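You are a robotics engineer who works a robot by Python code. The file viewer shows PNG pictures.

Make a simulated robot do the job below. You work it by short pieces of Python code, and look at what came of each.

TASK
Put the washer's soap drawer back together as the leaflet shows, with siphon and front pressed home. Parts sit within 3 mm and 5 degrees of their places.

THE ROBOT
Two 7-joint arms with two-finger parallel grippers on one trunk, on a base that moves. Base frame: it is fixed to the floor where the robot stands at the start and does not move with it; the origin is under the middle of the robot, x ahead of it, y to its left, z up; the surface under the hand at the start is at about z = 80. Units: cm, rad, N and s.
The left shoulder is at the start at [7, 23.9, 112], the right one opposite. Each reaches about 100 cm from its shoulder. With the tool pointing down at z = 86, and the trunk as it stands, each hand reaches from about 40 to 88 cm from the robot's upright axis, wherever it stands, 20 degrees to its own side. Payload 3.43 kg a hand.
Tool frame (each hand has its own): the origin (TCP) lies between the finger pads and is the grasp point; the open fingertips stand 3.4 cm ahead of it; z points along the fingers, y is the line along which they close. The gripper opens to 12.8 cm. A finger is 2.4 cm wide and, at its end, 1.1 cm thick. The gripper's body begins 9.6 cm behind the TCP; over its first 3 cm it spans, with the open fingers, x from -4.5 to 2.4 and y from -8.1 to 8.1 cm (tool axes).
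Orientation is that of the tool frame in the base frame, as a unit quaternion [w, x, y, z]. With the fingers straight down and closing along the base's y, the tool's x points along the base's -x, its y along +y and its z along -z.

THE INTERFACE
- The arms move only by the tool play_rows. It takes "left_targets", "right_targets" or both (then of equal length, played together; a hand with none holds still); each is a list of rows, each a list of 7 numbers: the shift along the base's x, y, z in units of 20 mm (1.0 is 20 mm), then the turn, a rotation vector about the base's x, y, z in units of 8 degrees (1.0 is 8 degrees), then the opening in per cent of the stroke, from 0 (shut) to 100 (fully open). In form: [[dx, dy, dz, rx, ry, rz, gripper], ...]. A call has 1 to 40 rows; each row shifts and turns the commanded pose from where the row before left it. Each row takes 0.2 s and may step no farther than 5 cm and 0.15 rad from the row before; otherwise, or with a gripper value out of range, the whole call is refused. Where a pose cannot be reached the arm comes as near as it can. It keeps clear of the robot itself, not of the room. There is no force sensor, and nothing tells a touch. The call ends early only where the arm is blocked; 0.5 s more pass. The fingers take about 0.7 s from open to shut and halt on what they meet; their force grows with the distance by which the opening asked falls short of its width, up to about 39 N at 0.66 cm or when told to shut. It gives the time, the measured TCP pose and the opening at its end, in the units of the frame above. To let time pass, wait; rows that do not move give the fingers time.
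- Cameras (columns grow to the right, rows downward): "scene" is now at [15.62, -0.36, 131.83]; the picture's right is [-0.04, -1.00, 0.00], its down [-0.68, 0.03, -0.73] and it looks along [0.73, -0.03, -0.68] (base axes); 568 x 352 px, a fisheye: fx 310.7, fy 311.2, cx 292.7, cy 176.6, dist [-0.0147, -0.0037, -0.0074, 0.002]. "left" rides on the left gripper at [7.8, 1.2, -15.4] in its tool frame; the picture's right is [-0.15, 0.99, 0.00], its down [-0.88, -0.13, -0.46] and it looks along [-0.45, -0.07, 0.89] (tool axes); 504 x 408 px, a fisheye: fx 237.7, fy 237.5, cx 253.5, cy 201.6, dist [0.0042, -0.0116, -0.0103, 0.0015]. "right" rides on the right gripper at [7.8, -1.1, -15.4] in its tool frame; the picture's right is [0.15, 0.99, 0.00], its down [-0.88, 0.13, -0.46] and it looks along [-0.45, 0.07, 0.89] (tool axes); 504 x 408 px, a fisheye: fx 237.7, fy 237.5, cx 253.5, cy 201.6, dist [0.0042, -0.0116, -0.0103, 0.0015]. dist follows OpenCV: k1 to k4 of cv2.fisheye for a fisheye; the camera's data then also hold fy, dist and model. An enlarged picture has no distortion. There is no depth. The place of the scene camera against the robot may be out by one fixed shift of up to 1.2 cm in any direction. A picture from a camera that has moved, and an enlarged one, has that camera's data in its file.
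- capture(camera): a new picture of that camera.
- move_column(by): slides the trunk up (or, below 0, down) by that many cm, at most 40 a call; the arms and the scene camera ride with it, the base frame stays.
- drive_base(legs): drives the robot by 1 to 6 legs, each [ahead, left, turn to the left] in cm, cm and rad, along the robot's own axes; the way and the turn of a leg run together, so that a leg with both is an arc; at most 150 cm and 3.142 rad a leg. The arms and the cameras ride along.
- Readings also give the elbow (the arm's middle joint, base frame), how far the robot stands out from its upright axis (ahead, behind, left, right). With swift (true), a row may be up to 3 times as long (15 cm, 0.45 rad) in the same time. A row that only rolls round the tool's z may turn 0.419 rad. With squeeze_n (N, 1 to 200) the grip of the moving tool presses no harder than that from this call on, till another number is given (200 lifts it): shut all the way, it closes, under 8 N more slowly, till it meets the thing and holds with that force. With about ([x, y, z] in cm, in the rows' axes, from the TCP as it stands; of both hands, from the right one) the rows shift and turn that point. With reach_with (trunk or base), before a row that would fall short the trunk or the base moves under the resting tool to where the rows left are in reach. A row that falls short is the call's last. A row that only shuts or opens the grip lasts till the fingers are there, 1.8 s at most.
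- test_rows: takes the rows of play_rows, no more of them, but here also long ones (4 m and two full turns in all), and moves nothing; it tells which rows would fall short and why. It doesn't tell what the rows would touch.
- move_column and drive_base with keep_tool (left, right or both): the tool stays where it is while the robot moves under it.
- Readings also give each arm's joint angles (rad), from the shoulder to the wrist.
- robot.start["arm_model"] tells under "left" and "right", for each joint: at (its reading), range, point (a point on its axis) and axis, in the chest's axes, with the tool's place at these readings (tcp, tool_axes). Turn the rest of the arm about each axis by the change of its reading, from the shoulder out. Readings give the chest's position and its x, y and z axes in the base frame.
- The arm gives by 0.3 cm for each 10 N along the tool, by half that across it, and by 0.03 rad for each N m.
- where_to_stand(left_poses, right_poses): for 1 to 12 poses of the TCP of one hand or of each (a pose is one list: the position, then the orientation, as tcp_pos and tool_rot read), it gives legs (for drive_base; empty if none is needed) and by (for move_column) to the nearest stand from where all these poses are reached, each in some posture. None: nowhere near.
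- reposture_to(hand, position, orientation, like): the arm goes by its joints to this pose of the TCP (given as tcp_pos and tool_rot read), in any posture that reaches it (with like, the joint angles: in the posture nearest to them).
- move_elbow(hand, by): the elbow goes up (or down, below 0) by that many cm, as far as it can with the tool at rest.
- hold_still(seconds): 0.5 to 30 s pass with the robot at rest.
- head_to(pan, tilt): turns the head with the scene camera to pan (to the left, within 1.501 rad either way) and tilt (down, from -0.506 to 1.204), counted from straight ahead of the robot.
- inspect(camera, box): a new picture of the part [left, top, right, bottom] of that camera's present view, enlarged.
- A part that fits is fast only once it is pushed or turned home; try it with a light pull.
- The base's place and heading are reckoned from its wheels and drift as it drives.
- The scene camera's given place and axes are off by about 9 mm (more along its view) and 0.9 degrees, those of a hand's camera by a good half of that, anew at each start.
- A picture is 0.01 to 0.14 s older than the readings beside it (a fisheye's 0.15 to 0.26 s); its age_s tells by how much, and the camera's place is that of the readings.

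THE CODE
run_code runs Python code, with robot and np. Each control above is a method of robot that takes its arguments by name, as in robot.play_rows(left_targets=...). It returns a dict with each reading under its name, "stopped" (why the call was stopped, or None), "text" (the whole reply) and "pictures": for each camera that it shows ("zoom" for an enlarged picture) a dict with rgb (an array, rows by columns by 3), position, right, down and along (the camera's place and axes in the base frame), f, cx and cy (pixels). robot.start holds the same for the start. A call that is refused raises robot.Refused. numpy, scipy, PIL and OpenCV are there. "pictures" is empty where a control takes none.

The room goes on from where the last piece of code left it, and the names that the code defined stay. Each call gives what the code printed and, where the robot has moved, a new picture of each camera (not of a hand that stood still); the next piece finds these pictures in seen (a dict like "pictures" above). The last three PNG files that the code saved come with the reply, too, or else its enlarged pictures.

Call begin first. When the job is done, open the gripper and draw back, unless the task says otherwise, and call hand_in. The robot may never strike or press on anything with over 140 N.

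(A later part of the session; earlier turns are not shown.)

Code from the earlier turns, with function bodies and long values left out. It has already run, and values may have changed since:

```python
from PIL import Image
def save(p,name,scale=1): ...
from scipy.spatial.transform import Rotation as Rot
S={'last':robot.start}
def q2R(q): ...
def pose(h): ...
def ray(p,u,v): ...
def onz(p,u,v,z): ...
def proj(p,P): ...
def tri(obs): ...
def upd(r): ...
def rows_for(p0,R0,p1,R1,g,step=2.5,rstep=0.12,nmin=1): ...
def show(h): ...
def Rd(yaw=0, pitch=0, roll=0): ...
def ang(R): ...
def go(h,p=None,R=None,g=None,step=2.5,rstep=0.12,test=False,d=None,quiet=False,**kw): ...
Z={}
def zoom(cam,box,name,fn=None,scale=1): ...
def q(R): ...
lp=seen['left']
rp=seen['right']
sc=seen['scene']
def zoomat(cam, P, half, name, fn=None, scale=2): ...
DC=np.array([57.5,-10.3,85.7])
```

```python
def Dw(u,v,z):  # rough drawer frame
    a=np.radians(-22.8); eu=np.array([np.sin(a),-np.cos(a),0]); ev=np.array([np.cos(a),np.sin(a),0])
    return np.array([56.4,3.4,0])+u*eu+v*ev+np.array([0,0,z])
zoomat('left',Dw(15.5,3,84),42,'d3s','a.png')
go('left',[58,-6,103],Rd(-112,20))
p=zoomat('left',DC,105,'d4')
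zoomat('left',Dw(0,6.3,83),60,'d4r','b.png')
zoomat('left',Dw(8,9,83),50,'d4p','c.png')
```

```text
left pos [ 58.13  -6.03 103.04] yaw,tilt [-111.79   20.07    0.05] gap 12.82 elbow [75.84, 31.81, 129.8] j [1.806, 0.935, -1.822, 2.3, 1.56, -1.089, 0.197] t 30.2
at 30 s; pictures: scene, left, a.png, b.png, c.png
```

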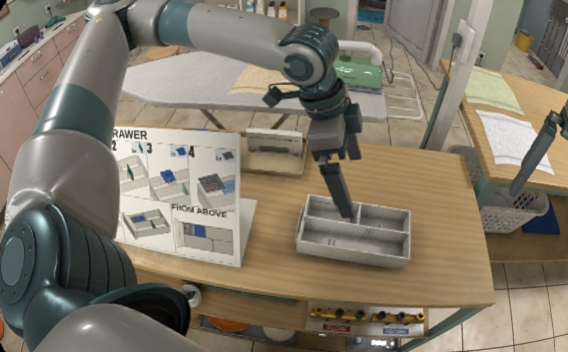

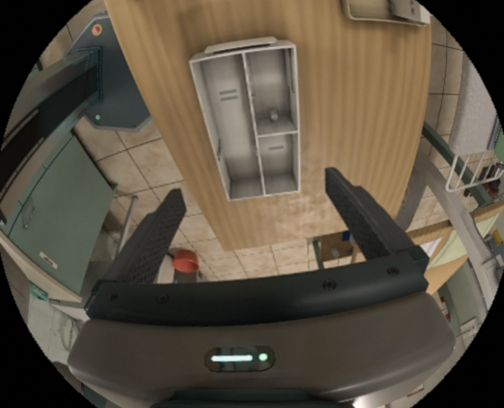

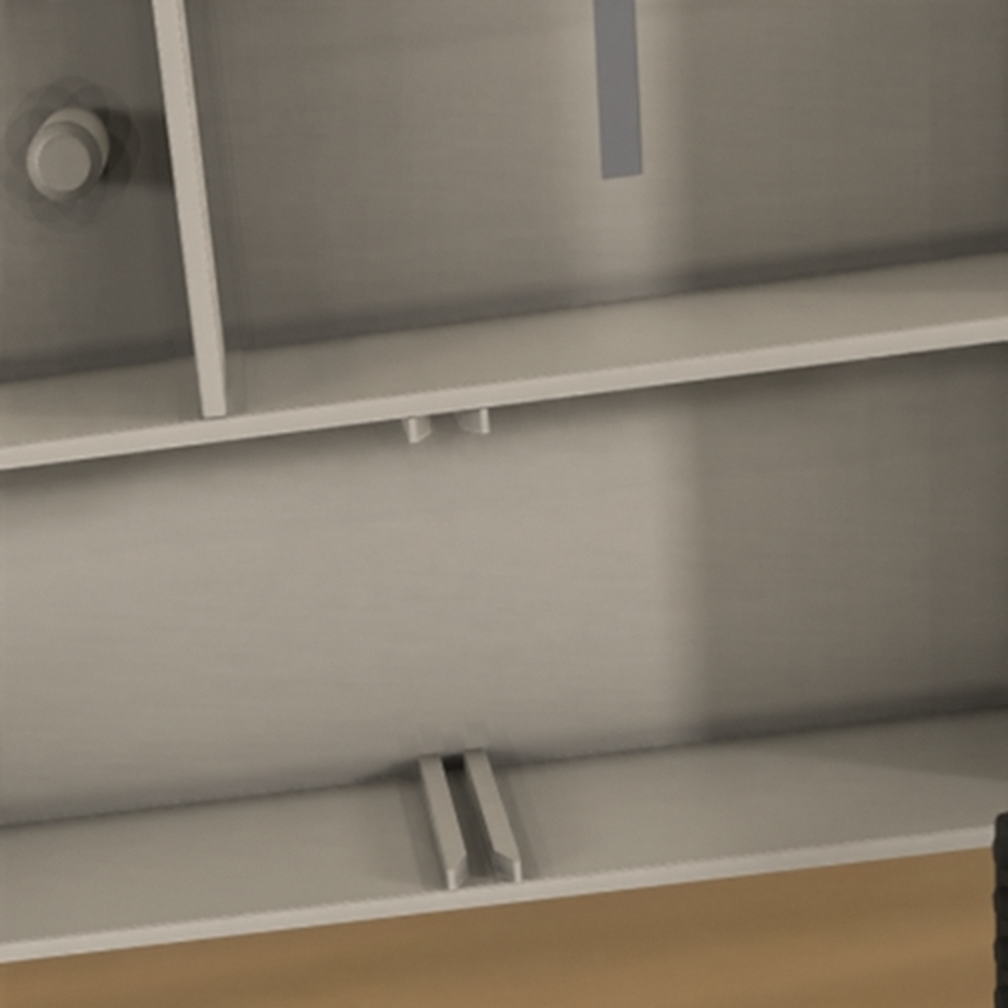

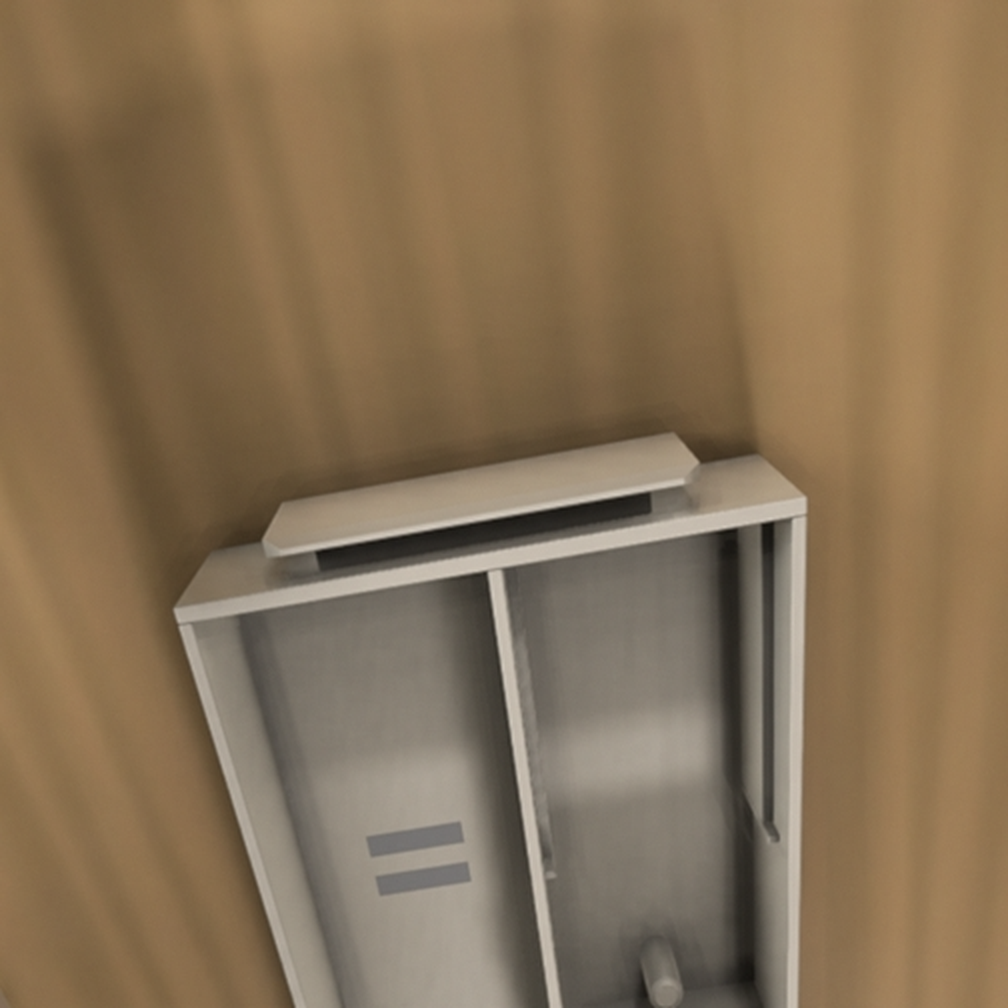

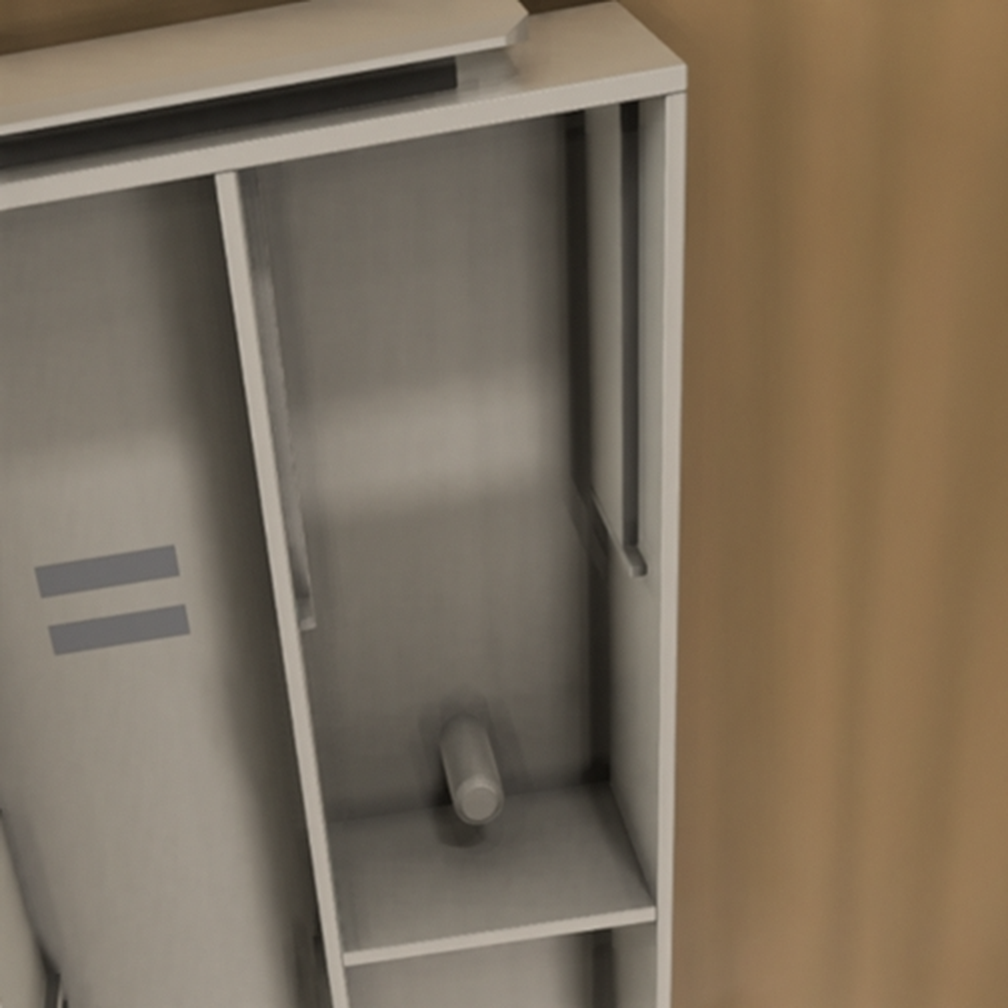

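```python
go('left',[63,-13,100],Rd(-202,22))
zoomat('left',DC,105,'d5'); zoomat('left',Dw(15.5,1,84),42,'d5s'); zoomat('left',Dw(4,6.5,84),60,'d5r','a.png')
go('left',[60,-10,112],Rd(-100,-8))
zoomat('left',DC,85,'d6')
go('left',[55,-10,100],Rd(-22,22))
zoomat('left',DC,110,'d7'); zoomat('left',Dw(15.5,6,84),42,'d7s','b.png'); zoomat('left',Dw(5,9.5,84),60,'d7r','c.png')
go('left',[60,-9,104],Rd(25,0),test=True)
```

```text
left pos [ 62.89 -12.99  99.91] yaw,tilt [158.08  22.11   0.41] gap 12.82 elbow [74.71, 17.61, 126.09] j [1.648, 0.609, -1.724, 1.616, 2.005, -1.522, -1.77] t 33.5
left pos [ 60.11 -10.02 112.08] yaw,tilt [-100.18   -8.12   -0.24] gap 12.82 elbow [71.15, 18.18, 141.97] j [2.096, 0.543, -1.958, 1.915, 2.004, -1.477, 0.267] t 37.3
left pos [55.02 -9.97 99.88] yaw,tilt [-22.12  21.68   0.25] gap 12.82 elbow [69.13, 11.21, 140.29] j [2.03, 0.379, -2.155, 2.334, 1.309, -1.251, 2.354] t 41.2
every row is in reach
at 41 s; pictures: scene, left, a.png, b.png, c.png
```

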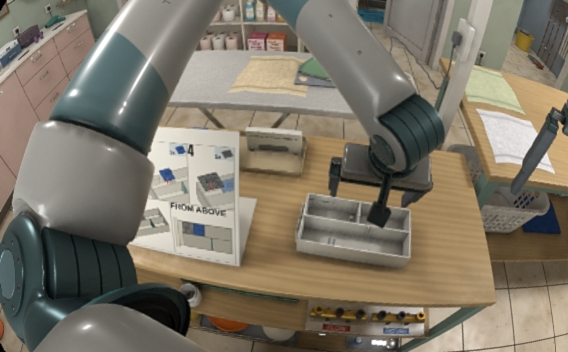

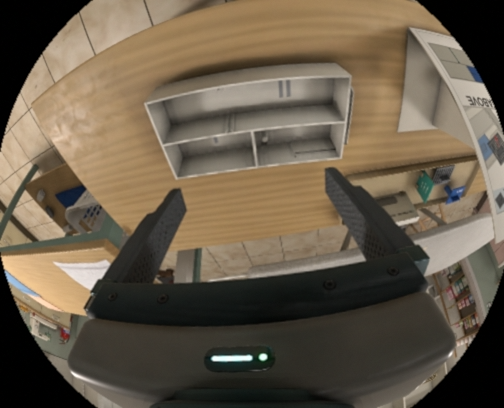

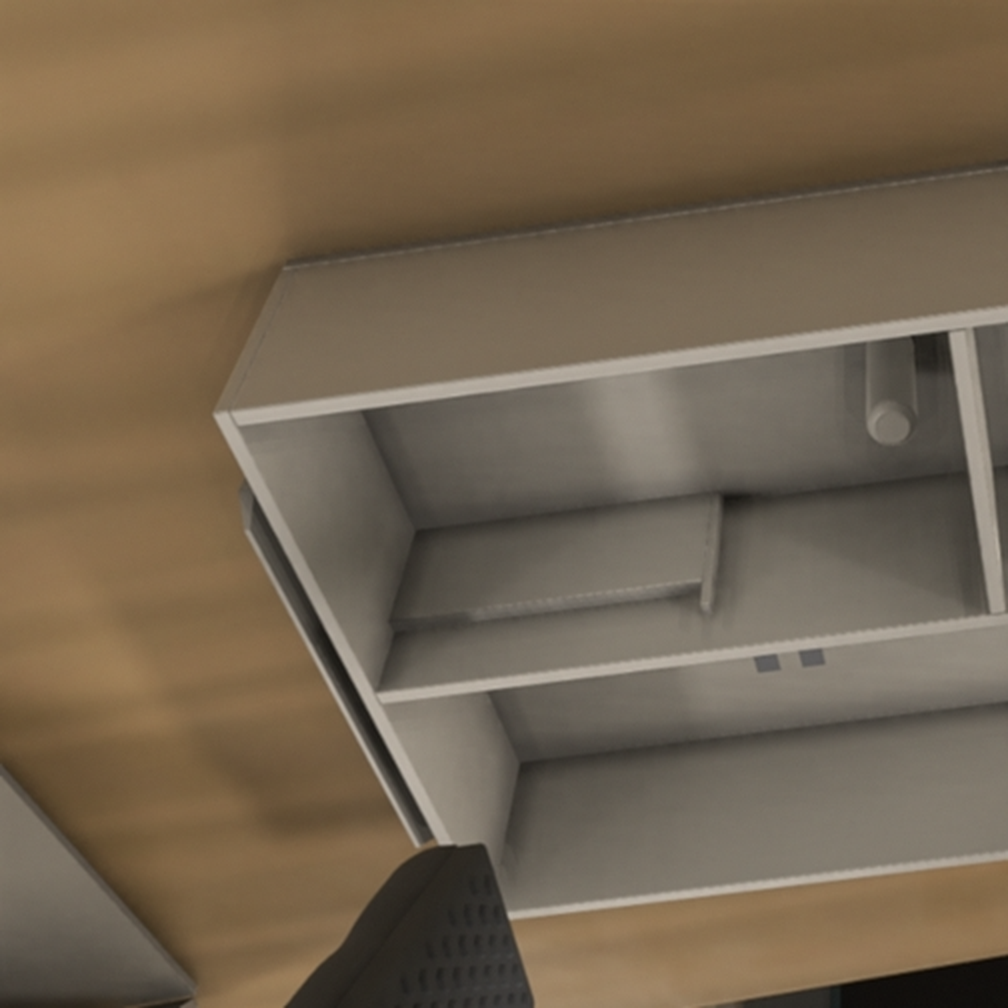

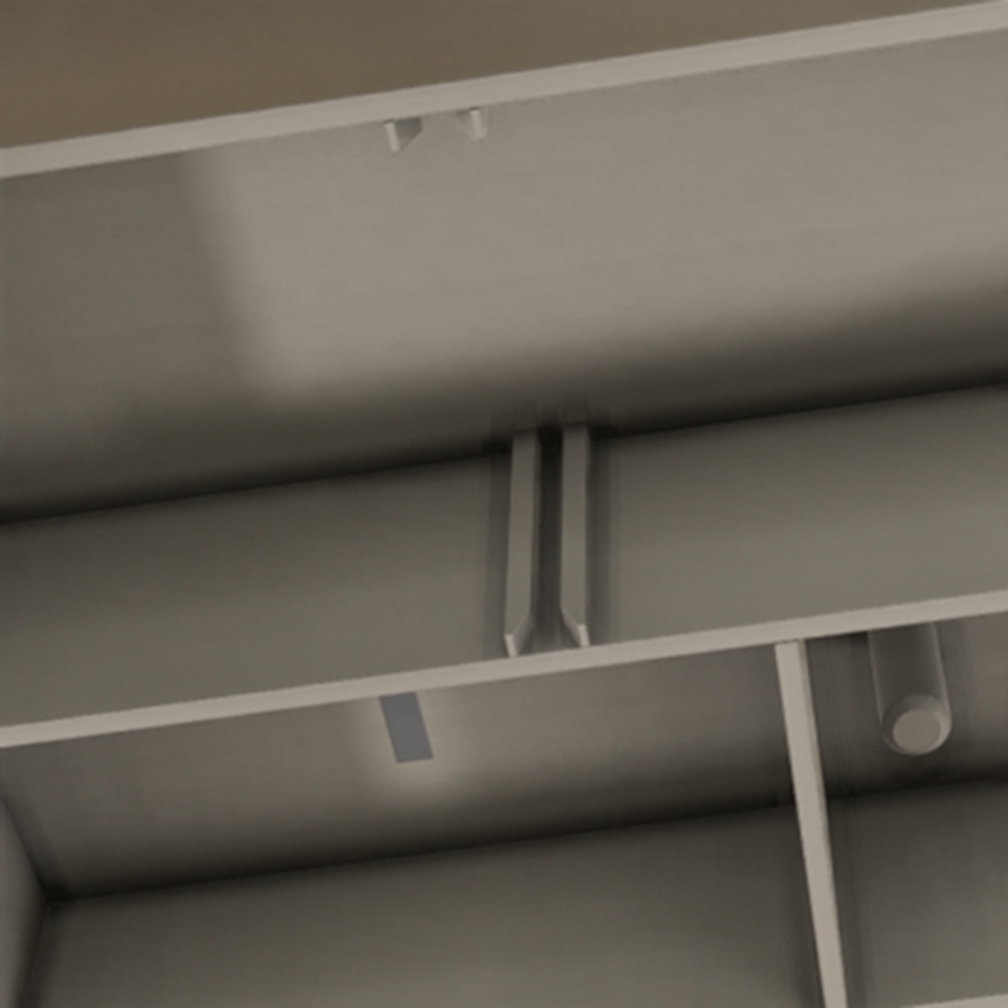

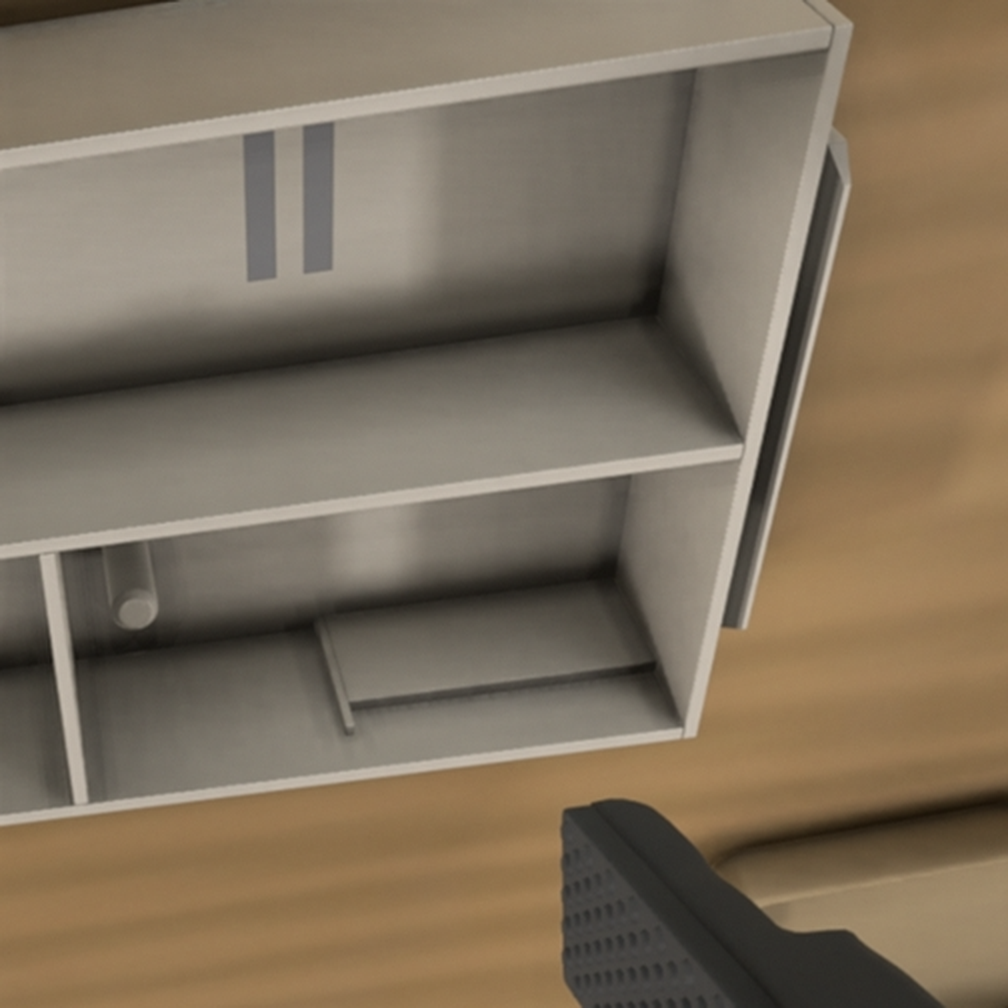

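```python
from scipy.optimize import least_squares
from scipy.ndimage import map_coordinates, gaussian_filter
def camR(p): 
    M=np.array([p['right'],p['down'],p['along']],float).T; U,_,Vt=np.linalg.svd(M); return U@Vt
CAL={'left':np.zeros(6),'right':np.zeros(6),'scene':np.zeros(6)}
def fix(p,c=None):
    if c is None: c=CAL[p['cam']]
    M=camR(p); q=dict(p); q['position']=np.array(p['position'],float)+M@c[:3]
    M2=M@Rot.from_rotvec(c[3:6]).as_matrix(); q['right'],q['down'],q['along']=M2.T
    return q
def projN(p,P):
    C=(np.atleast_2d(P)-p['position'])@np.array([p['right'],p['down'],p['along']]).T
    return np.c_[p['cx']+p['f']*C[:,0]/C[:,2],p['cy']+p['f']*C[:,1]/C[:,2]]
def h2(u,v,s=2): return ((u+.5)/s-.5,(v+.5)/s-.5)
def DW(D,P):
    P=np.atleast_2d(P); a=D[3]; eu=np.array([np.sin(a),-np.cos(a),0]); ev=np.array([np.cos(a),np.sin(a),0])
    return np.array(D[:3])+P[:,:1]*eu+P[:,1:2]*ev+P[:,2:3]*np.array([0,0,1.])
picks={'d1':dict(FN=(848,381),FF=(833,749),BN=(135,485),BF=(240,820)),'d2':dict(FN=(257,275),FF=(658,219),BN=(399,938),BF=(683,911)),
'd3':dict(FF=(145,513),BF=(845,414),FN=(242,838),BN=(826,771)),'d4r':dict(FN=(174,609),FF=(807,497)),'d5r':dict(FF=(214,412)),'d7r':dict(FN=(852,23),FF=(696,737))}
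def res(x):
    D=x[:4];L,W=x[4:6];c=x[6:]; out=[]
    C=dict(FN=(0,0,0),FF=(0,W,0),BN=(L,0,0),BF=(L,W,0))
    for n,d in picks.items():
        p=fix(Z[n],c)
        for k,uv in d.items(): out+=list((projN(p,DW(D,C[k]))[0]-h2(*uv))/p['f']*300)
    return np.r_[out,c[:3]/0.5*0.5,c[3:]/0.009*0.5]
s=least_squares(res,np.r_[56.4,3.4,85.7,np.radians(-22.8),24.6,12.7,np.zeros(6)])
np.set_printoptions(precision=3,suppress=True,linewidth=160)
print(s.x,np.degrees(s.x[3]),np.degrees(s.x[9:])); print(s.fun)
x0=s.x
for n in ['d1','d2','d3','d4','d5','d6','d7']:
    p=Z[n]; M=p['R'].as_matrix(); print(n,M.T@(p['position']-p['tcp']),(M.T@camR(p)).T.ravel())
```

```text
[55.701  3.366 85.036 -0.386 24.294 12.613  0.199 -0.977  0.453  0.003  0.002 -0.022] -22.0981671420688 [ 0.172  0.13  -1.277]
[ 1.161 -0.233  0.982  0.193  0.344 -1.039  0.05  -0.965 -2.441  2.266 -3.116 -0.488  1.107  0.548  0.644 -0.451 -0.24   0.59   0.027 -0.535  0.078  0.655
  0.279  0.001  1.566 -2.715  1.747  0.695  0.557 -0.685 -0.968  1.037 -1.233  1.191  0.199 -0.977  0.453  0.167  0.126 -1.239]
d1 [  7.925   1.065 -15.35 ] [-0.148  0.989  0.    -0.881 -0.131 -0.455 -0.45  -0.068  0.891]
d2 [  7.808   1.071 -15.451] [-0.147  0.989  0.002 -0.88  -0.13  -0.457 -0.451 -0.068  0.89 ]
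d3 [  7.757   1.068 -15.405] [-0.148  0.989 -0.003 -0.881 -0.133 -0.454 -0.45  -0.064  0.891]
d4 [  7.82    1.039 -15.472] [-0.15   0.989 -0.001 -0.88  -0.134 -0.455 -0.45  -0.068  0.89 ]
d5 [  7.69    1.074 -15.487] [-0.148  0.989  0.002 -0.88  -0.131 -0.456 -0.451 -0.069  0.89 ]
d6 [  7.897   1.045 -15.312] [-0.149  0.989 -0.001 -0.88  -0.133 -0.456 -0.451 -0.067  0.89 ]
d7 [  7.961   1.216 -15.45 ] [-0.144  0.99  -0.    -0.88  -0.128 -0.458 -0.453 -0.066  0.889]
at 41 s; pictures: none, as the robot has not moved
```

```python
def gray(p,w=(0.2,0.3,0.5),sig=0.7):
    return gaussian_filter(np.asarray(p['rgb'],float)@np.array(w),sig)
def find_edges(p,img,A,B,inside,rad,n=25,thr=3,lo=0.06,hi=0.94):
    # A,B world ends; inside: world point offset direction toward the bright side
    t=np.linspace(lo,hi,n); P=A+(B-A)*t[:,None]; uv=projN(p,P); uv2=projN(p,P+0.02*np.array(inside))
    d=uv[-1]-uv[0]; d/=np.linalg.norm(d); nn=np.array([-d[1],d[0]])
    if np.mean((uv2-uv)@nn)<0: nn=-nn
    s=np.arange(-rad-1,rad+1.01,0.25); out=[]
    H,W=img.shape
    for k in range(n):
        if not(6<uv[k,0]<W-7 and 6<uv[k,1]<H-7): continue
        pr=np.mean([map_coordinates(img,[uv[k,1]+s*nn[1]+j*d[1],uv[k,0]+s*nn[0]+j*d[0]],order=1) for j in(-2,-1,0,1,2)],0)
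        g=(pr[4:]-pr[:-4]); ss=s[2:-2]; i=np.argmax(g)
        if g[i]<thr or i==0 or i==len(g)-1: continue
        den=g[i-1]-2*g[i]+g[i+1]; o=0.5*(g[i-1]-g[i+1])/den if den<0 else 0
        out.append(uv[k]+(ss[i]+o*0.25)*nn)
    return np.array(out).reshape(-1,2)
def linedist(p,A,B,pts):
    a,b=projN(p,np.array([A,B])); d=(b-a)/np.linalg.norm(b-a); return (pts-a)@np.array([-d[1],d[0]])
def rim(m):
    L,W,t,vm,tf,uc,tb=m
    return [((0,0,0),(L,0,0),(0,1,0)),((tf,t,0),(L-t,t,0),(0,-1,0)),((tf,vm,0),(L-t,vm,0),(0,1,0)),((tf,vm+t,0),(L-t,vm+t,0),(0,-1,0)),
     ((tf,W-t,0),(L-t,W-t,0),(0,1,0)),((0,W,0),(L,W,0),(0,-1,0)),((0,0,0),(0,W,0),(1,0,0)),((tf,t,0),(tf,W-t,0),(-1,0,0)),
     ((L-tb,t,0),(L-tb,W-t,0),(1,0,0)),((L,0,0),(L,W,0),(-1,0,0)),((uc,vm+t,0),(uc,W-t,0),(1,0,0)),((uc+t,vm+t,0),(uc+t,W-t,0),(-1,0,0))]
D0=x0[:4].copy()
# first: per-view pose from manual corners where known
p=fix(Z['d2'],x0[6:])
def toD(D,P):
    a=D[3]; d=np.asarray(P)-D[:3]; return np.array([d@[np.sin(a),-np.cos(a),0],d@[np.cos(a),np.sin(a),0],d[2]])
for n,pts in {'d2':[(457,260),(465,259),(515,646),(665,628),(665,636)],'d3':[(204,683),(205,690),(488,473),(497,472)]}.items():
    p=fix(Z[n],x0[6:])
    for uv in pts: print(n,toD(D0,onz(p,*h2(*uv),D0[2])))
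from PIL import ImageDraw
def overlay(p,segs,fn,scale=2,pts=None,col=(255,0,0)):
    im=Image.fromarray(p['rgb']).resize((p['rgb'].shape[1]*scale,p['rgb'].shape[0]*scale),Image.LANCZOS); dr=ImageDraw.Draw(im)
    for A,B in segs:
        a,b=(projN(p,np.array([A,B]))+.5)*scale-.5; dr.line([tuple(a),tuple(b)],fill=col,width=1)
    if pts is not None:
        for q_ in pts: x,y=(np.array(q_)+.5)*scale-.5; dr.ellipse([x-1.5,y-1.5,x+1.5,y+1.5],fill=(0,255,0))
    if fn: im.save(fn)
    return im
m0=np.array([24.3,12.6,0.25,6.4,0.3,12.3,0.25])
ims=[overlay(fix(Z[n],x0[6:]),[(DW(D0,a)[0],DW(D0,b)[0]) for a,b,_ in rim(m0)],None,1) for n in ['d4','d5','d6','d7']]
im=Image.new('RGB',(1008,1008)); [im.paste(i,((k%2)*504,(k//2)*504)) for k,i in enumerate(ims)]; im.save('a.png')
```

```text
d2 [0.291 6.58  0.   ]
d2 [0.298 6.833 0.   ]
d2 [12.198  6.772  0.   ]
d2 [12.237 12.413  0.   ]
d2 [12.528 12.397  0.   ]
d3 [0.345 6.604 0.   ]
d3 [0.303 6.337 0.   ]
d3 [12.222 12.357  0.   ]
d3 [12.534 12.347  0.   ]
at 41 s; pictures: a.png
```

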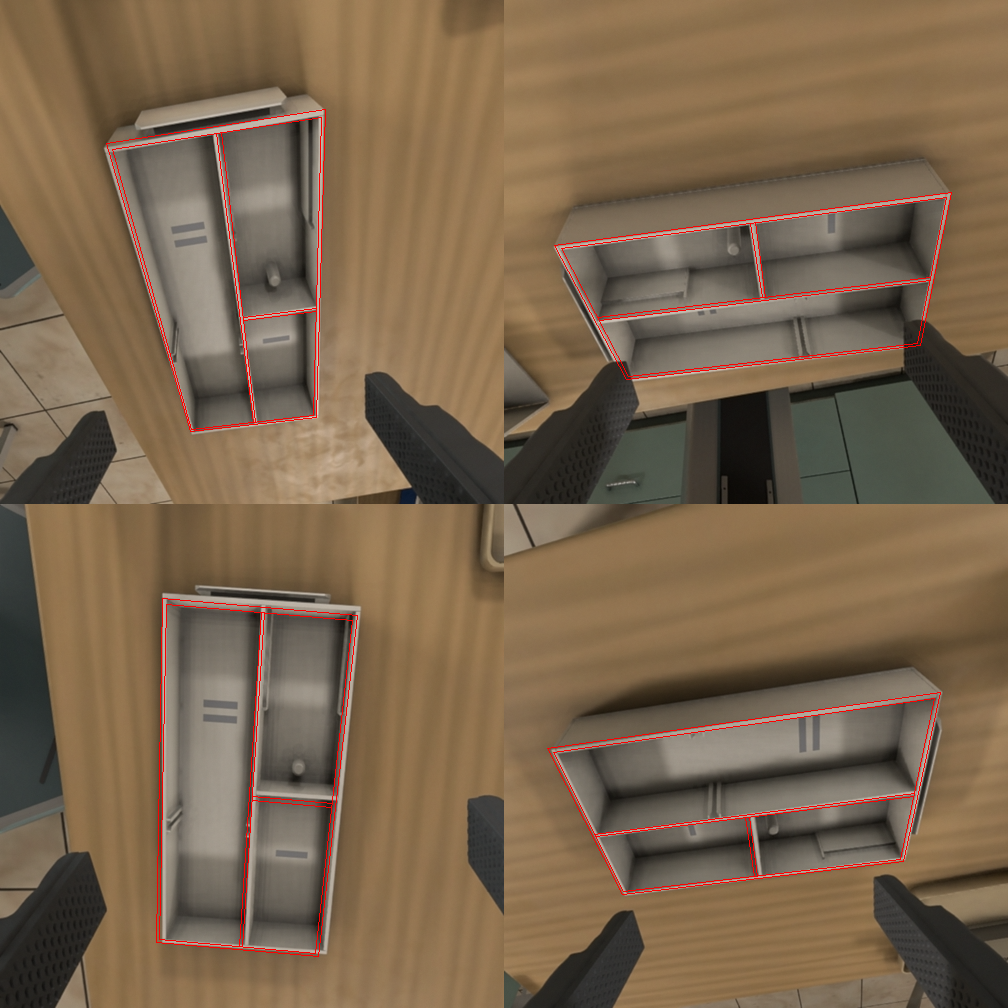

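```python
views=['d1','d2','d3','d4','d5','d6','d7']
def fitviews(views,m,D,cs,rads=(6,4,2.5,1.5),fitm=True):
    imgs={n:gray(Z[n]) for n in views}
    for it,rad in enumerate(rads):
        E={}
        for n in views:
            p=fix(Z[n],cs[n]); E[n]=[find_edges(p,imgs[n],DW(D,a)[0],DW(D,b)[0],DW(D,i)[0]-np.array(D[:3]),rad) for a,b,i in rim(m)]
        fm=fitm and it>0
        def res(x):
            mm=np.r_[m[0],x[:6]] if fm else m; out=[]
            for k,n in enumerate(views):
                p=fix(Z[n],x[6+6*k:12+6*k])
                for (a,b,_),pts in zip(rim(mm),E[n]):
                    if len(pts): out.append(linedist(p,DW(D,a)[0],DW(D,b)[0],pts))
            return np.concatenate(out)
        s=least_squares(res,np.r_[m[1:],np.concatenate([cs[n] for n in views])],loss='cauchy',f_scale=0.3*max(1,rad/2),x_scale=np.r_[np.ones(6),np.tile([1,1,1,.03,.03,.03],len(views))])
        if fm: m=np.r_[m[0],s.x[:6]]
        cs={n:s.x[6+6*k:12+6*k] for k,n in enumerate(views)}
        print(rad,len(s.fun),np.median(abs(s.fun)),m)
    return m,cs,E
m0=np.array([24.3,12.6,0.27,6.48,0.3,12.23,0.25])
m1,cs,E=fitviews(views,m0,D0,{n:x0[6:].copy() for n in views})
for n in views: print(n,cs[n][:3],np.degrees(cs[n][3:]))
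```

```text
6 2024 0.28448374710108326 [24.3  12.6   0.27  6.48  0.3  12.23  0.25]
4 2036 0.12674240343715149 [24.3   12.649  0.293  6.329  0.29  12.154  0.281]
2.5 1998 0.11721725306226527 [24.3   12.643  0.289  6.323  0.29  12.154  0.281]
1.5 1968 0.11311607152377072 [24.3   12.641  0.289  6.322  0.289 12.154  0.28 ]
d1 [ 0.009 -0.906  0.535] [ 0.357  0.464 -0.929]
d2 [-0.097 -0.841  0.593] [ 0.389  0.736 -1.774]
d3 [-0.084 -0.882  0.545] [ 0.376  0.628 -1.217]
d4 [-0.05  -0.887  0.601] [ 0.521  0.249 -0.026]
d5 [-0.305 -0.866  0.542] [ 0.533  1.009 -0.8  ]
d6 [-0.075  2.309  0.411] [ 3.964  0.027 -0.192]
d7 [-0.362 -0.785  0.436] [ 0.385  0.671 -0.628]
at 41 s; pictures: none, as the robot has not moved
```

```python
cs['d6']=np.r_[-0.1,-0.87,0.55,np.radians([0.0,0.6,-1.0])]
best=None
for dx in (-0.4,0,0.4):
    c0=cs['d6'].copy(); c0[3]+=np.radians(dx); 
    _,c_,E_=fitviews(['d6'],m1,D0,{'d6':c0},rads=(5,3,1.5),fitm=False)
    print(c_['d6'][:3],np.degrees(c_['d6'][3:]))
    n=sum(len(e) for e in E_['d6'])
    if best is None or n>best[0]: best=(n,c_['d6'],E_['d6'])
cs['d6']=best[1];E['d6']=best[2]
def handeye(views,cs):
    def res(x):
        out=[]
        Rw=Rot.from_rotvec(x[9:12]).as_matrix()
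        for n in views:
            pt=fix(Z[n],cs[n]); pn=fix(Z[n],x[:6])
            # true camera in drawer-based frame -> world
            Mt=Rw@camR(pt); ot=DC+x[6:9]+x[12]*Rw@(pt['position']-DC)
            Mn=camR(pn); on=pn['position']
            # compare at the drawer centre
            dc=DC+x[6:9]; e=on+Mn@(Mt.T@(dc-ot))-dc
            out+=list(e/0.05)+list(Rot.from_matrix(Mn@Mt.T).as_rotvec()/0.005)
        return np.array(out)
    s=least_squares(res,np.r_[np.zeros(12),1]); return s
s=handeye(views,cs); print(s.x[:3],np.degrees(s.x[3:6]),s.x[6:9],np.degrees(s.x[9:12]),s.x[12])
f=s.fun.reshape(-1,6); print(np.c_[f[:,:3]*0.05,np.degrees(f[:,3:]*0.005)])
```

```text
5 235 0.13882097466211654 [24.3   12.641  0.289  6.322  0.289 12.154  0.28 ]
3 293 0.12419770375075152 [24.3   12.641  0.289  6.322  0.289 12.154  0.28 ]
1.5 286 0.13198058868774448 [24.3   12.641  0.289  6.322  0.289 12.154  0.28 ]
[ 0.003 -0.797  1.101] [ 0.104 -0.145 -0.263]
5 253 0.15212523888378282 [24.3   12.641  0.289  6.322  0.289 12.154  0.28 ]
3 293 0.12867612430178813 [24.3   12.641  0.289  6.322  0.289 12.154  0.28 ]
1.5 286 0.13234992270453466 [24.3   12.641  0.289  6.322  0.289 12.154  0.28 ]
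[ 0.003 -0.798  1.101] [ 0.103 -0.145 -0.264]
5 181 0.23723222722194867 [24.3   12.641  0.289  6.322  0.289 12.154  0.28 ]
3 220 0.2685466647932786 [24.3   12.641  0.289  6.322  0.289 12.154  0.28 ]
1.5 215 0.24229821262308823 [24.3   12.641  0.289  6.322  0.289 12.154  0.28 ]
[-0.278 -3.614  0.39 ] [-3.205  0.272 -0.28 ]
[ 0.19  -0.289 -1.119] [ 0.348 -0.347  0.351] [0.014 0.065 0.401] [ 0.041  0.029 -1.469] 1.044359402702161
[[-0.028 -0.161 -0.006 -0.168  0.032 -0.04 ]
 [ 0.019 -0.033  0.01  -0.073  0.008 -0.916]
 [-0.031 -0.057 -0.013  0.107 -0.084 -0.371]
 [-0.034 -0.05   0.01  -0.09   0.155  0.769]
 [ 0.034  0.108  0.085  0.022  0.024 -0.317]
 [ 0.073  0.043 -0.006  0.17  -0.114  0.816]
 [-0.033  0.15  -0.079  0.033 -0.021  0.058]]
at 41 s; pictures: none, as the robot has not moved
```

```python
def wait(t=0.6): return upd(robot.hold_still(seconds=t))
print(Z['d7']['position'],Z['d7']['right'],Z['d7']['age_s'])
for k in range(3):
    wait(1.0); show('left'); n='d7_%d'%k; p=zoomat('left',DC,110,n); print(p['position'],p['right'])
    _,c_,E_=fitviews([n],m1,D0,{n:cs['d7']},rads=(4,1.5),fitm=False); print(c_[n][:3],np.degrees(c_[n][3:])); cs[n]=c_[n]
    q_=fix(p,c_[n]); print('   true',q_['position'],q_['right'])
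q_=fix(Z['d7'],cs['d7']); print('   true0',q_['position'],q_['right'])
```

```text
[ 43.31  -3.97 111.3 ] [0.495 0.867 0.057] 0.218
left pos [55.02 -9.95 99.87] yaw,tilt [-22.118  21.682   0.247] gap 12.82 elbow [69.13, 11.21, 140.29] j [2.03, 0.379, -2.155, 2.334, 1.309, -1.253, 2.354] t 42.2
[ 43.31  -3.96 111.29] [0.495 0.867 0.058]
4 300 0.09110772089694383 [24.3   12.641  0.289  6.322  0.289 12.154  0.28 ]
1.5 300 0.10065127214619984 [24.3   12.641  0.289  6.322  0.289 12.154  0.28 ]
[-0.273 -0.873  0.447] [ 0.378  0.658 -0.632]
   true [ 42.993  -4.029 110.326] [0.481 0.875 0.057]
left pos [55.01 -9.96 99.87] yaw,tilt [-22.118  21.682   0.247] gap 12.82 elbow [69.13, 11.21, 140.29] j [2.03, 0.379, -2.155, 2.334, 1.309, -1.253, 2.354] t 43.2
[ 43.31  -3.96 111.29] [0.495 0.867 0.058]
4 300 0.09385514264417133 [24.3   12.641  0.289  6.322  0.289 12.154  0.28 ]
1.5 300 0.10086120299476317 [24.3   12.641  0.289  6.322  0.289 12.154  0.28 ]
[-0.278 -0.874  0.445] [ 0.378  0.664 -0.631]
   true [ 42.989  -4.033 110.326] [0.481 0.875 0.057]
left pos [55.01 -9.96 99.87] yaw,tilt [-22.118  21.682   0.247] gap 12.82 elbow [69.13, 11.21, 140.29] j [2.03, 0.379, -2.155, 2.334, 1.309, -1.251, 2.354] t 44.2
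[ 43.31  -3.96 111.29] [0.495 0.867 0.058]
4 300 0.08930556125422356 [24.3   12.641  0.289  6.322  0.289 12.154  0.28 ]
1.5 300 0.10172313894286719 [24.3   12.641  0.289  6.322  0.289 12.154  0.28 ]
[-0.283 -0.872  0.446] [ 0.381  0.672 -0.629]
   true [ 42.988  -4.038 110.326] [0.481 0.875 0.057]
   true0 [ 42.99   -4.145 110.404] [0.481 0.875 0.057]
at 44 s; pictures: scene, 074_zoom.png, 077_zoom.png, 080_zoom.png
```

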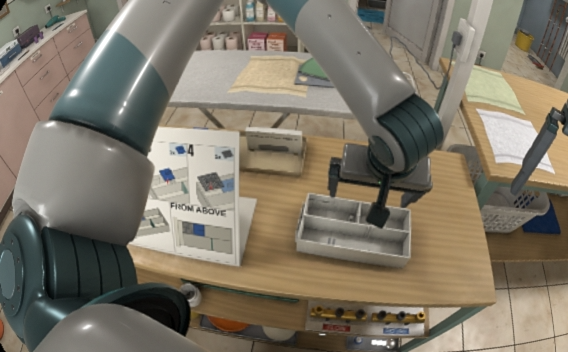

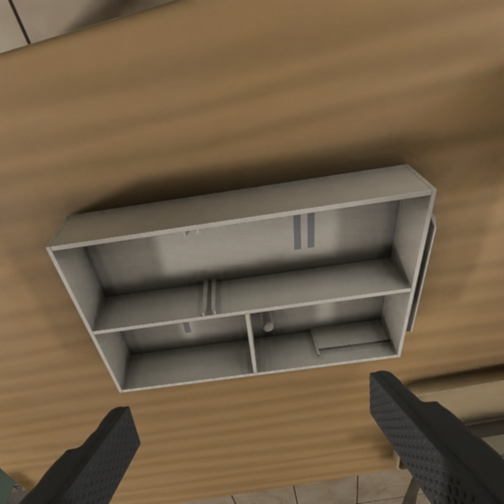

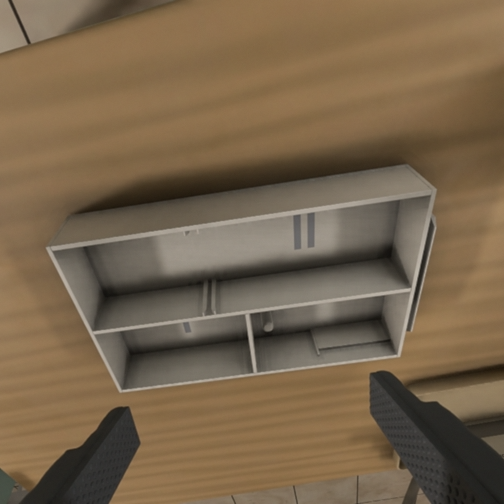

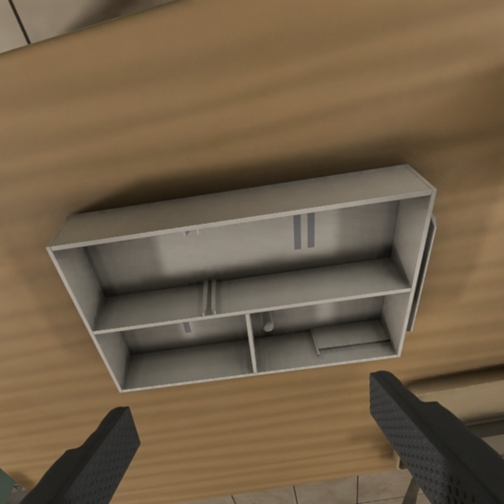

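```python
def track(n,m,D,c0,starts=((0,0),(0.5,0),(-0.5,0),(0,0.5),(0,-0.5)),rads=(6,4,2.5,1.5),model=None):
    img=gray(Z[n]); best=None; segs=(model or rim)(m)
    for dx,dy in starts:
        c=c0.copy(); c[3]+=np.radians(dx); c[4]+=np.radians(dy); cp=c.copy()
        for rad in rads:
            p=fix(Z[n],c); Es=[find_edges(p,img,DW(D,a)[0],DW(D,b)[0],DW(D,i)[0]-np.array(D[:3]),rad) for a,b,i in segs]
            def res(x):
                p=fix(Z[n],x); return np.concatenate([linedist(p,DW(D,a)[0],DW(D,b)[0],pts) for (a,b,_),pts in zip(segs,Es) if len(pts)]+[(x-cp)*np.array([.3,.3,.3,15,15,15])])
            s=least_squares(res,c,loss='cauchy',f_scale=0.3*max(1,rad/2),x_scale=[1,1,1,.03,.03,.03]); c=s.x
        sc_=np.sum(abs(s.fun)<0.4)
        if best is None or sc_>best[0]: best=(sc_,c,Es)
    return best
V2=[]
plan=[([60,-11,99],Rd(-22)),([64,-3,104],Rd(-22)),([58,-19,104],Rd(-22)),([60,-11,118],Rd(-22)),([58,-12,118],Rd(-112)),([57,-14,100],Rd(-112)),([60,-6,103],Rd(-112,20)),([55,-9,99],Rd(-202)),([55,-9,116],Rd(-202)),([63,-13,101],Rd(-202,20)),([57,-14,101],Rd(-112)),([60,-11,101],Rd(-22))]
for k,(P,R) in enumerate(plan):
    go('left',P,R,quiet=True); wait(0.8); n='e%d'%k
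    dist=P[2]+15.4-85
    p=zoomat('left',DC,min(125,3500/dist),n,'a.png',1); p['j']=S['last']['left_joint angles']
    sc_,c,_=track(n,m1,D0,np.r_[-0.1,-0.87,0.55+(dist-32)*0.045,np.radians([0.35,0.5,-0.8])]); cs[n]=c; V2.append(n)
    print(n,sc_,c[:3],np.degrees(c[3:]))
s=handeye(V2,cs); print(s.x[:3],np.degrees(s.x[3:6]),s.x[6:9],np.degrees(s.x[9:12]),s.x[12])
f=s.fun.reshape(-1,6); print(np.c_[f[:,:3]*0.05,np.degrees(f[:,3:]*0.005)])
```

```text
e0 273 [-0.035 -0.819  0.544] [ 0.429  0.331 -0.933]
e1 262 [-0.523 -1.03   0.685] [ 0.351  0.313 -0.867]
e2 292 [ 0.094 -0.836  0.687] [ 0.453  0.377 -0.95 ]
e3 256 [-0.197 -1.155  0.971] [ 0.272  0.396 -0.986]
e4 279 [-0.177 -1.034  1.117] [ 0.366  0.497 -0.823]
e5 293 [-0.013 -0.723  0.61 ] [ 0.374  0.313 -0.924]
e6 279 [-0.306 -0.844  0.559] [ 0.435  0.691 -0.722]
e7 268 [ 0.085 -0.966  0.603] [ 0.39   0.452 -0.875]
e8 293 [-0.114 -0.955  1.045] [ 0.404  0.541 -0.84 ]
e9 265 [-0.266 -0.944  0.608] [ 0.308  0.734 -0.687]
e10 295 [-0.082 -0.847  0.595] [ 0.419  0.194 -0.879]
e11 265 [-0.128 -0.91   0.618] [ 0.48   0.327 -0.847]
[ 0.033 -0.409 -0.728] [ 0.341  0.04  -0.239] [0.066 0.077 0.478] [ 0.018 -0.031 -0.747] 1.0306960633343674
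[[-0.07  -0.073 -0.007 -0.016 -0.08  -0.003]
 [ 0.035  0.108  0.053  0.018  0.004  0.064]
 [ 0.007  0.012 -0.02  -0.058 -0.074 -0.04 ]
 [ 0.009  0.041 -0.055  0.034  0.083 -0.08 ]
 [-0.052 -0.015  0.034  0.026  0.169  0.018]
 [-0.003  0.091 -0.028 -0.076 -0.01   0.012]
 [-0.031 -0.022 -0.12  -0.019  0.138 -0.063]
 [-0.039  0.11   0.111  0.073  0.035 -0.007]
 [ 0.059 -0.076 -0.009  0.164 -0.003 -0.016]
 [ 0.007 -0.034  0.012  0.081 -0.108 -0.062]
 [ 0.036 -0.091 -0.013 -0.157 -0.06   0.105]
 [ 0.042 -0.051  0.042 -0.069 -0.094  0.074]]
at 83 s; pictures: scene, left, a.png
```

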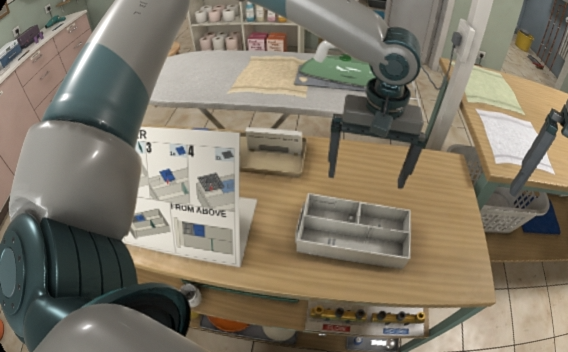

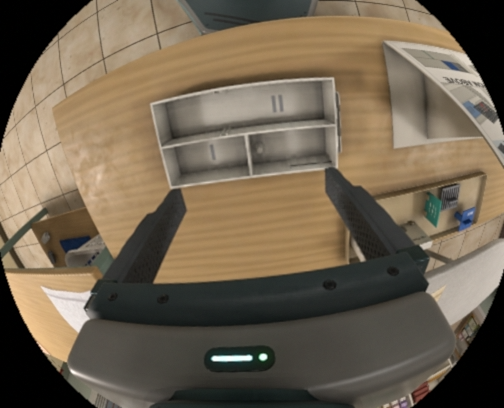

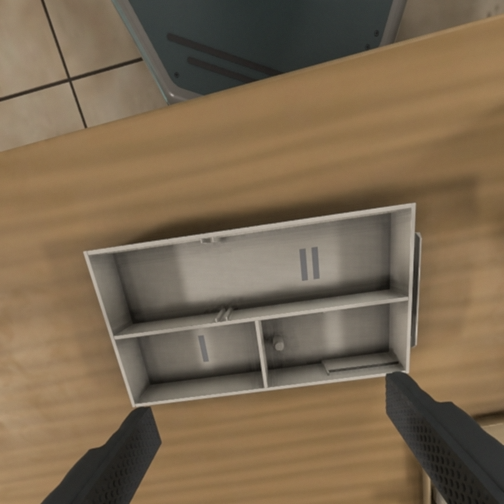

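```python
he=s.x.copy(); CAL['left']=he[:6].copy()
Rw=Rot.from_rotvec(he[9:12]).as_matrix()
D=np.r_[DC+he[6:9]+he[12]*Rw@(D0[:3]-DC),D0[3]+he[11]]
m=m1*he[12]; print(D,np.degrees(D[3]),m)
T={}
for n in V2: T[n]=track(n,m,D,CAL['left'],starts=((0,0),))[1]
m,T,E=fitviews(V2,m,D,T,rads=(2,1.5,1.5))
for n in V2: print(n,(T[n]-CAL['left'])[:3],np.degrees((T[n]-CAL['left'])[3:]))
for n in ['d3','d4','d5','d7']:
    sc_,T[n],_=track(n,m,D,CAL['left']); print(n,sc_)
for n,par in dict(d3s='d3',d4r='d4',d4p='d4',d5s='d5',d5r='d5',d7s='d7',d7r='d7').items():
    sc_,T[n],_=track(n,m,D,T[par],starts=((0,0),),rads=(5,3,2)); print(n,sc_,(T[n]-T[par])[:3],np.degrees((T[n]-T[par])[3:]))
def V(n): return fix(Z[n],T.get(n))
def segsD(segs): return [(DW(D,s_[0])[0],DW(D,s_[1])[0]) for s_ in segs]
overlay(V('d5s'),segsD(rim(m)),'a.png'); overlay(V('d7s'),segsD(rim(m)),'b.png')
def triD(obs,s=2):
    X,e=tri([(V(n),)+h2(u,v,s) for n,u,v in obs]); return toD(D,X),e
print('pipe top',triD([('d3s',63,163),('d4p',480,803),('d5r',889,425),('d7s',917,729),('d7r',134,611)]))
print('rib mid front top',triD([('d3s',412,442),('d7s',584,625)]))
print('rib mid back top',triD([('d3s',487,433),('d7s',509,636)]))
print('rib near front top',triD([('d3s',451,870),('d7s',477,138)]))
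print('rib near back top',triD([('d3s',518,862),('d7s',394,150)]))
```

```text
[55.895  3.886 85.498 -0.399] -22.845191826044285 [25.046 13.029  0.297  6.516  0.298 12.527  0.289]
2 3500 0.09941771638877478 [25.046 13.029  0.297  6.516  0.298 12.527  0.289]
1.5 3459 0.09534825948790344 [25.046 13.025  0.3    6.512  0.296 12.525  0.292]
1.5 3460 0.09592256858596551 [25.046 13.025  0.3    6.512  0.296 12.526  0.292]
e0 [0.126 0.084 0.02 ] [ 0.124 -0.047 -0.029]
e1 [-0.071  0.007  0.075] [ 0.012 -0.08   0.033]
e2 [-0.018  0.089  0.016] [ 0.139  0.021 -0.037]
e3 [-0.033  0.008 -0.052] [-0.032  0.021 -0.08 ]
e4 [-0.135 -0.02   0.018] [0.037 0.175 0.108]
e5 [0.055 0.102 0.015] [ 0.04  -0.021  0.006]
e6 [-0.079  0.091 -0.098] [0.046 0.149 0.062]
e7 [ 0.036 -0.079  0.071] [0.095 0.068 0.027]
e8 [-0.167  0.185  0.07 ] [0.128 0.153 0.056]
e9 [-0.119 -0.008  0.021] [-0.037  0.15   0.064]
e10 [-0.016 -0.003 -0.023] [ 0.085 -0.14   0.051]
e11 [0.039 0.013 0.035] [ 0.167 -0.048  0.062]
d3 280
d4 289
d5 266
d7 290
d3s 70 [-1.183 -8.701  2.974] [-15.076   2.168   0.93 ]
d4r 96 [ 0.04  -0.033 -0.009] [-0.054 -0.083 -0.052]
d4p 131 [-0.001  0.055  0.006] [ 0.103 -0.024 -0.03 ]
d5s 56 [-0.967 -6.602  6.972] [-11.601   1.994   0.528]
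d5r 134 [ 0.012 -0.014  0.006] [-0.01  -0.039  0.007]
d7s 68 [-1.467 -9.818  4.061] [-18.848   3.042   1.08 ]
d7r 152 [ 0.001 -0.021 -0.005] [ 0.004 -0.03   0.025]
pipe top (array([11.174,  9.687, -1.529]), [0.545, 0.353, 0.453, 0.548, 0.333])
rib mid front top (array([14.692,  6.242, -0.043]), [0.042, 0.042])
rib mid back top (array([15.472,  6.245, -0.033]), [0.074, 0.074])
rib near front top (array([14.703,  0.602, -0.015]), [0.158, 0.158])
rib near back top (array([15.439,  0.615, -0.019]), [0.246, 0.246])
at 83 s; pictures: a.png, b.png
```

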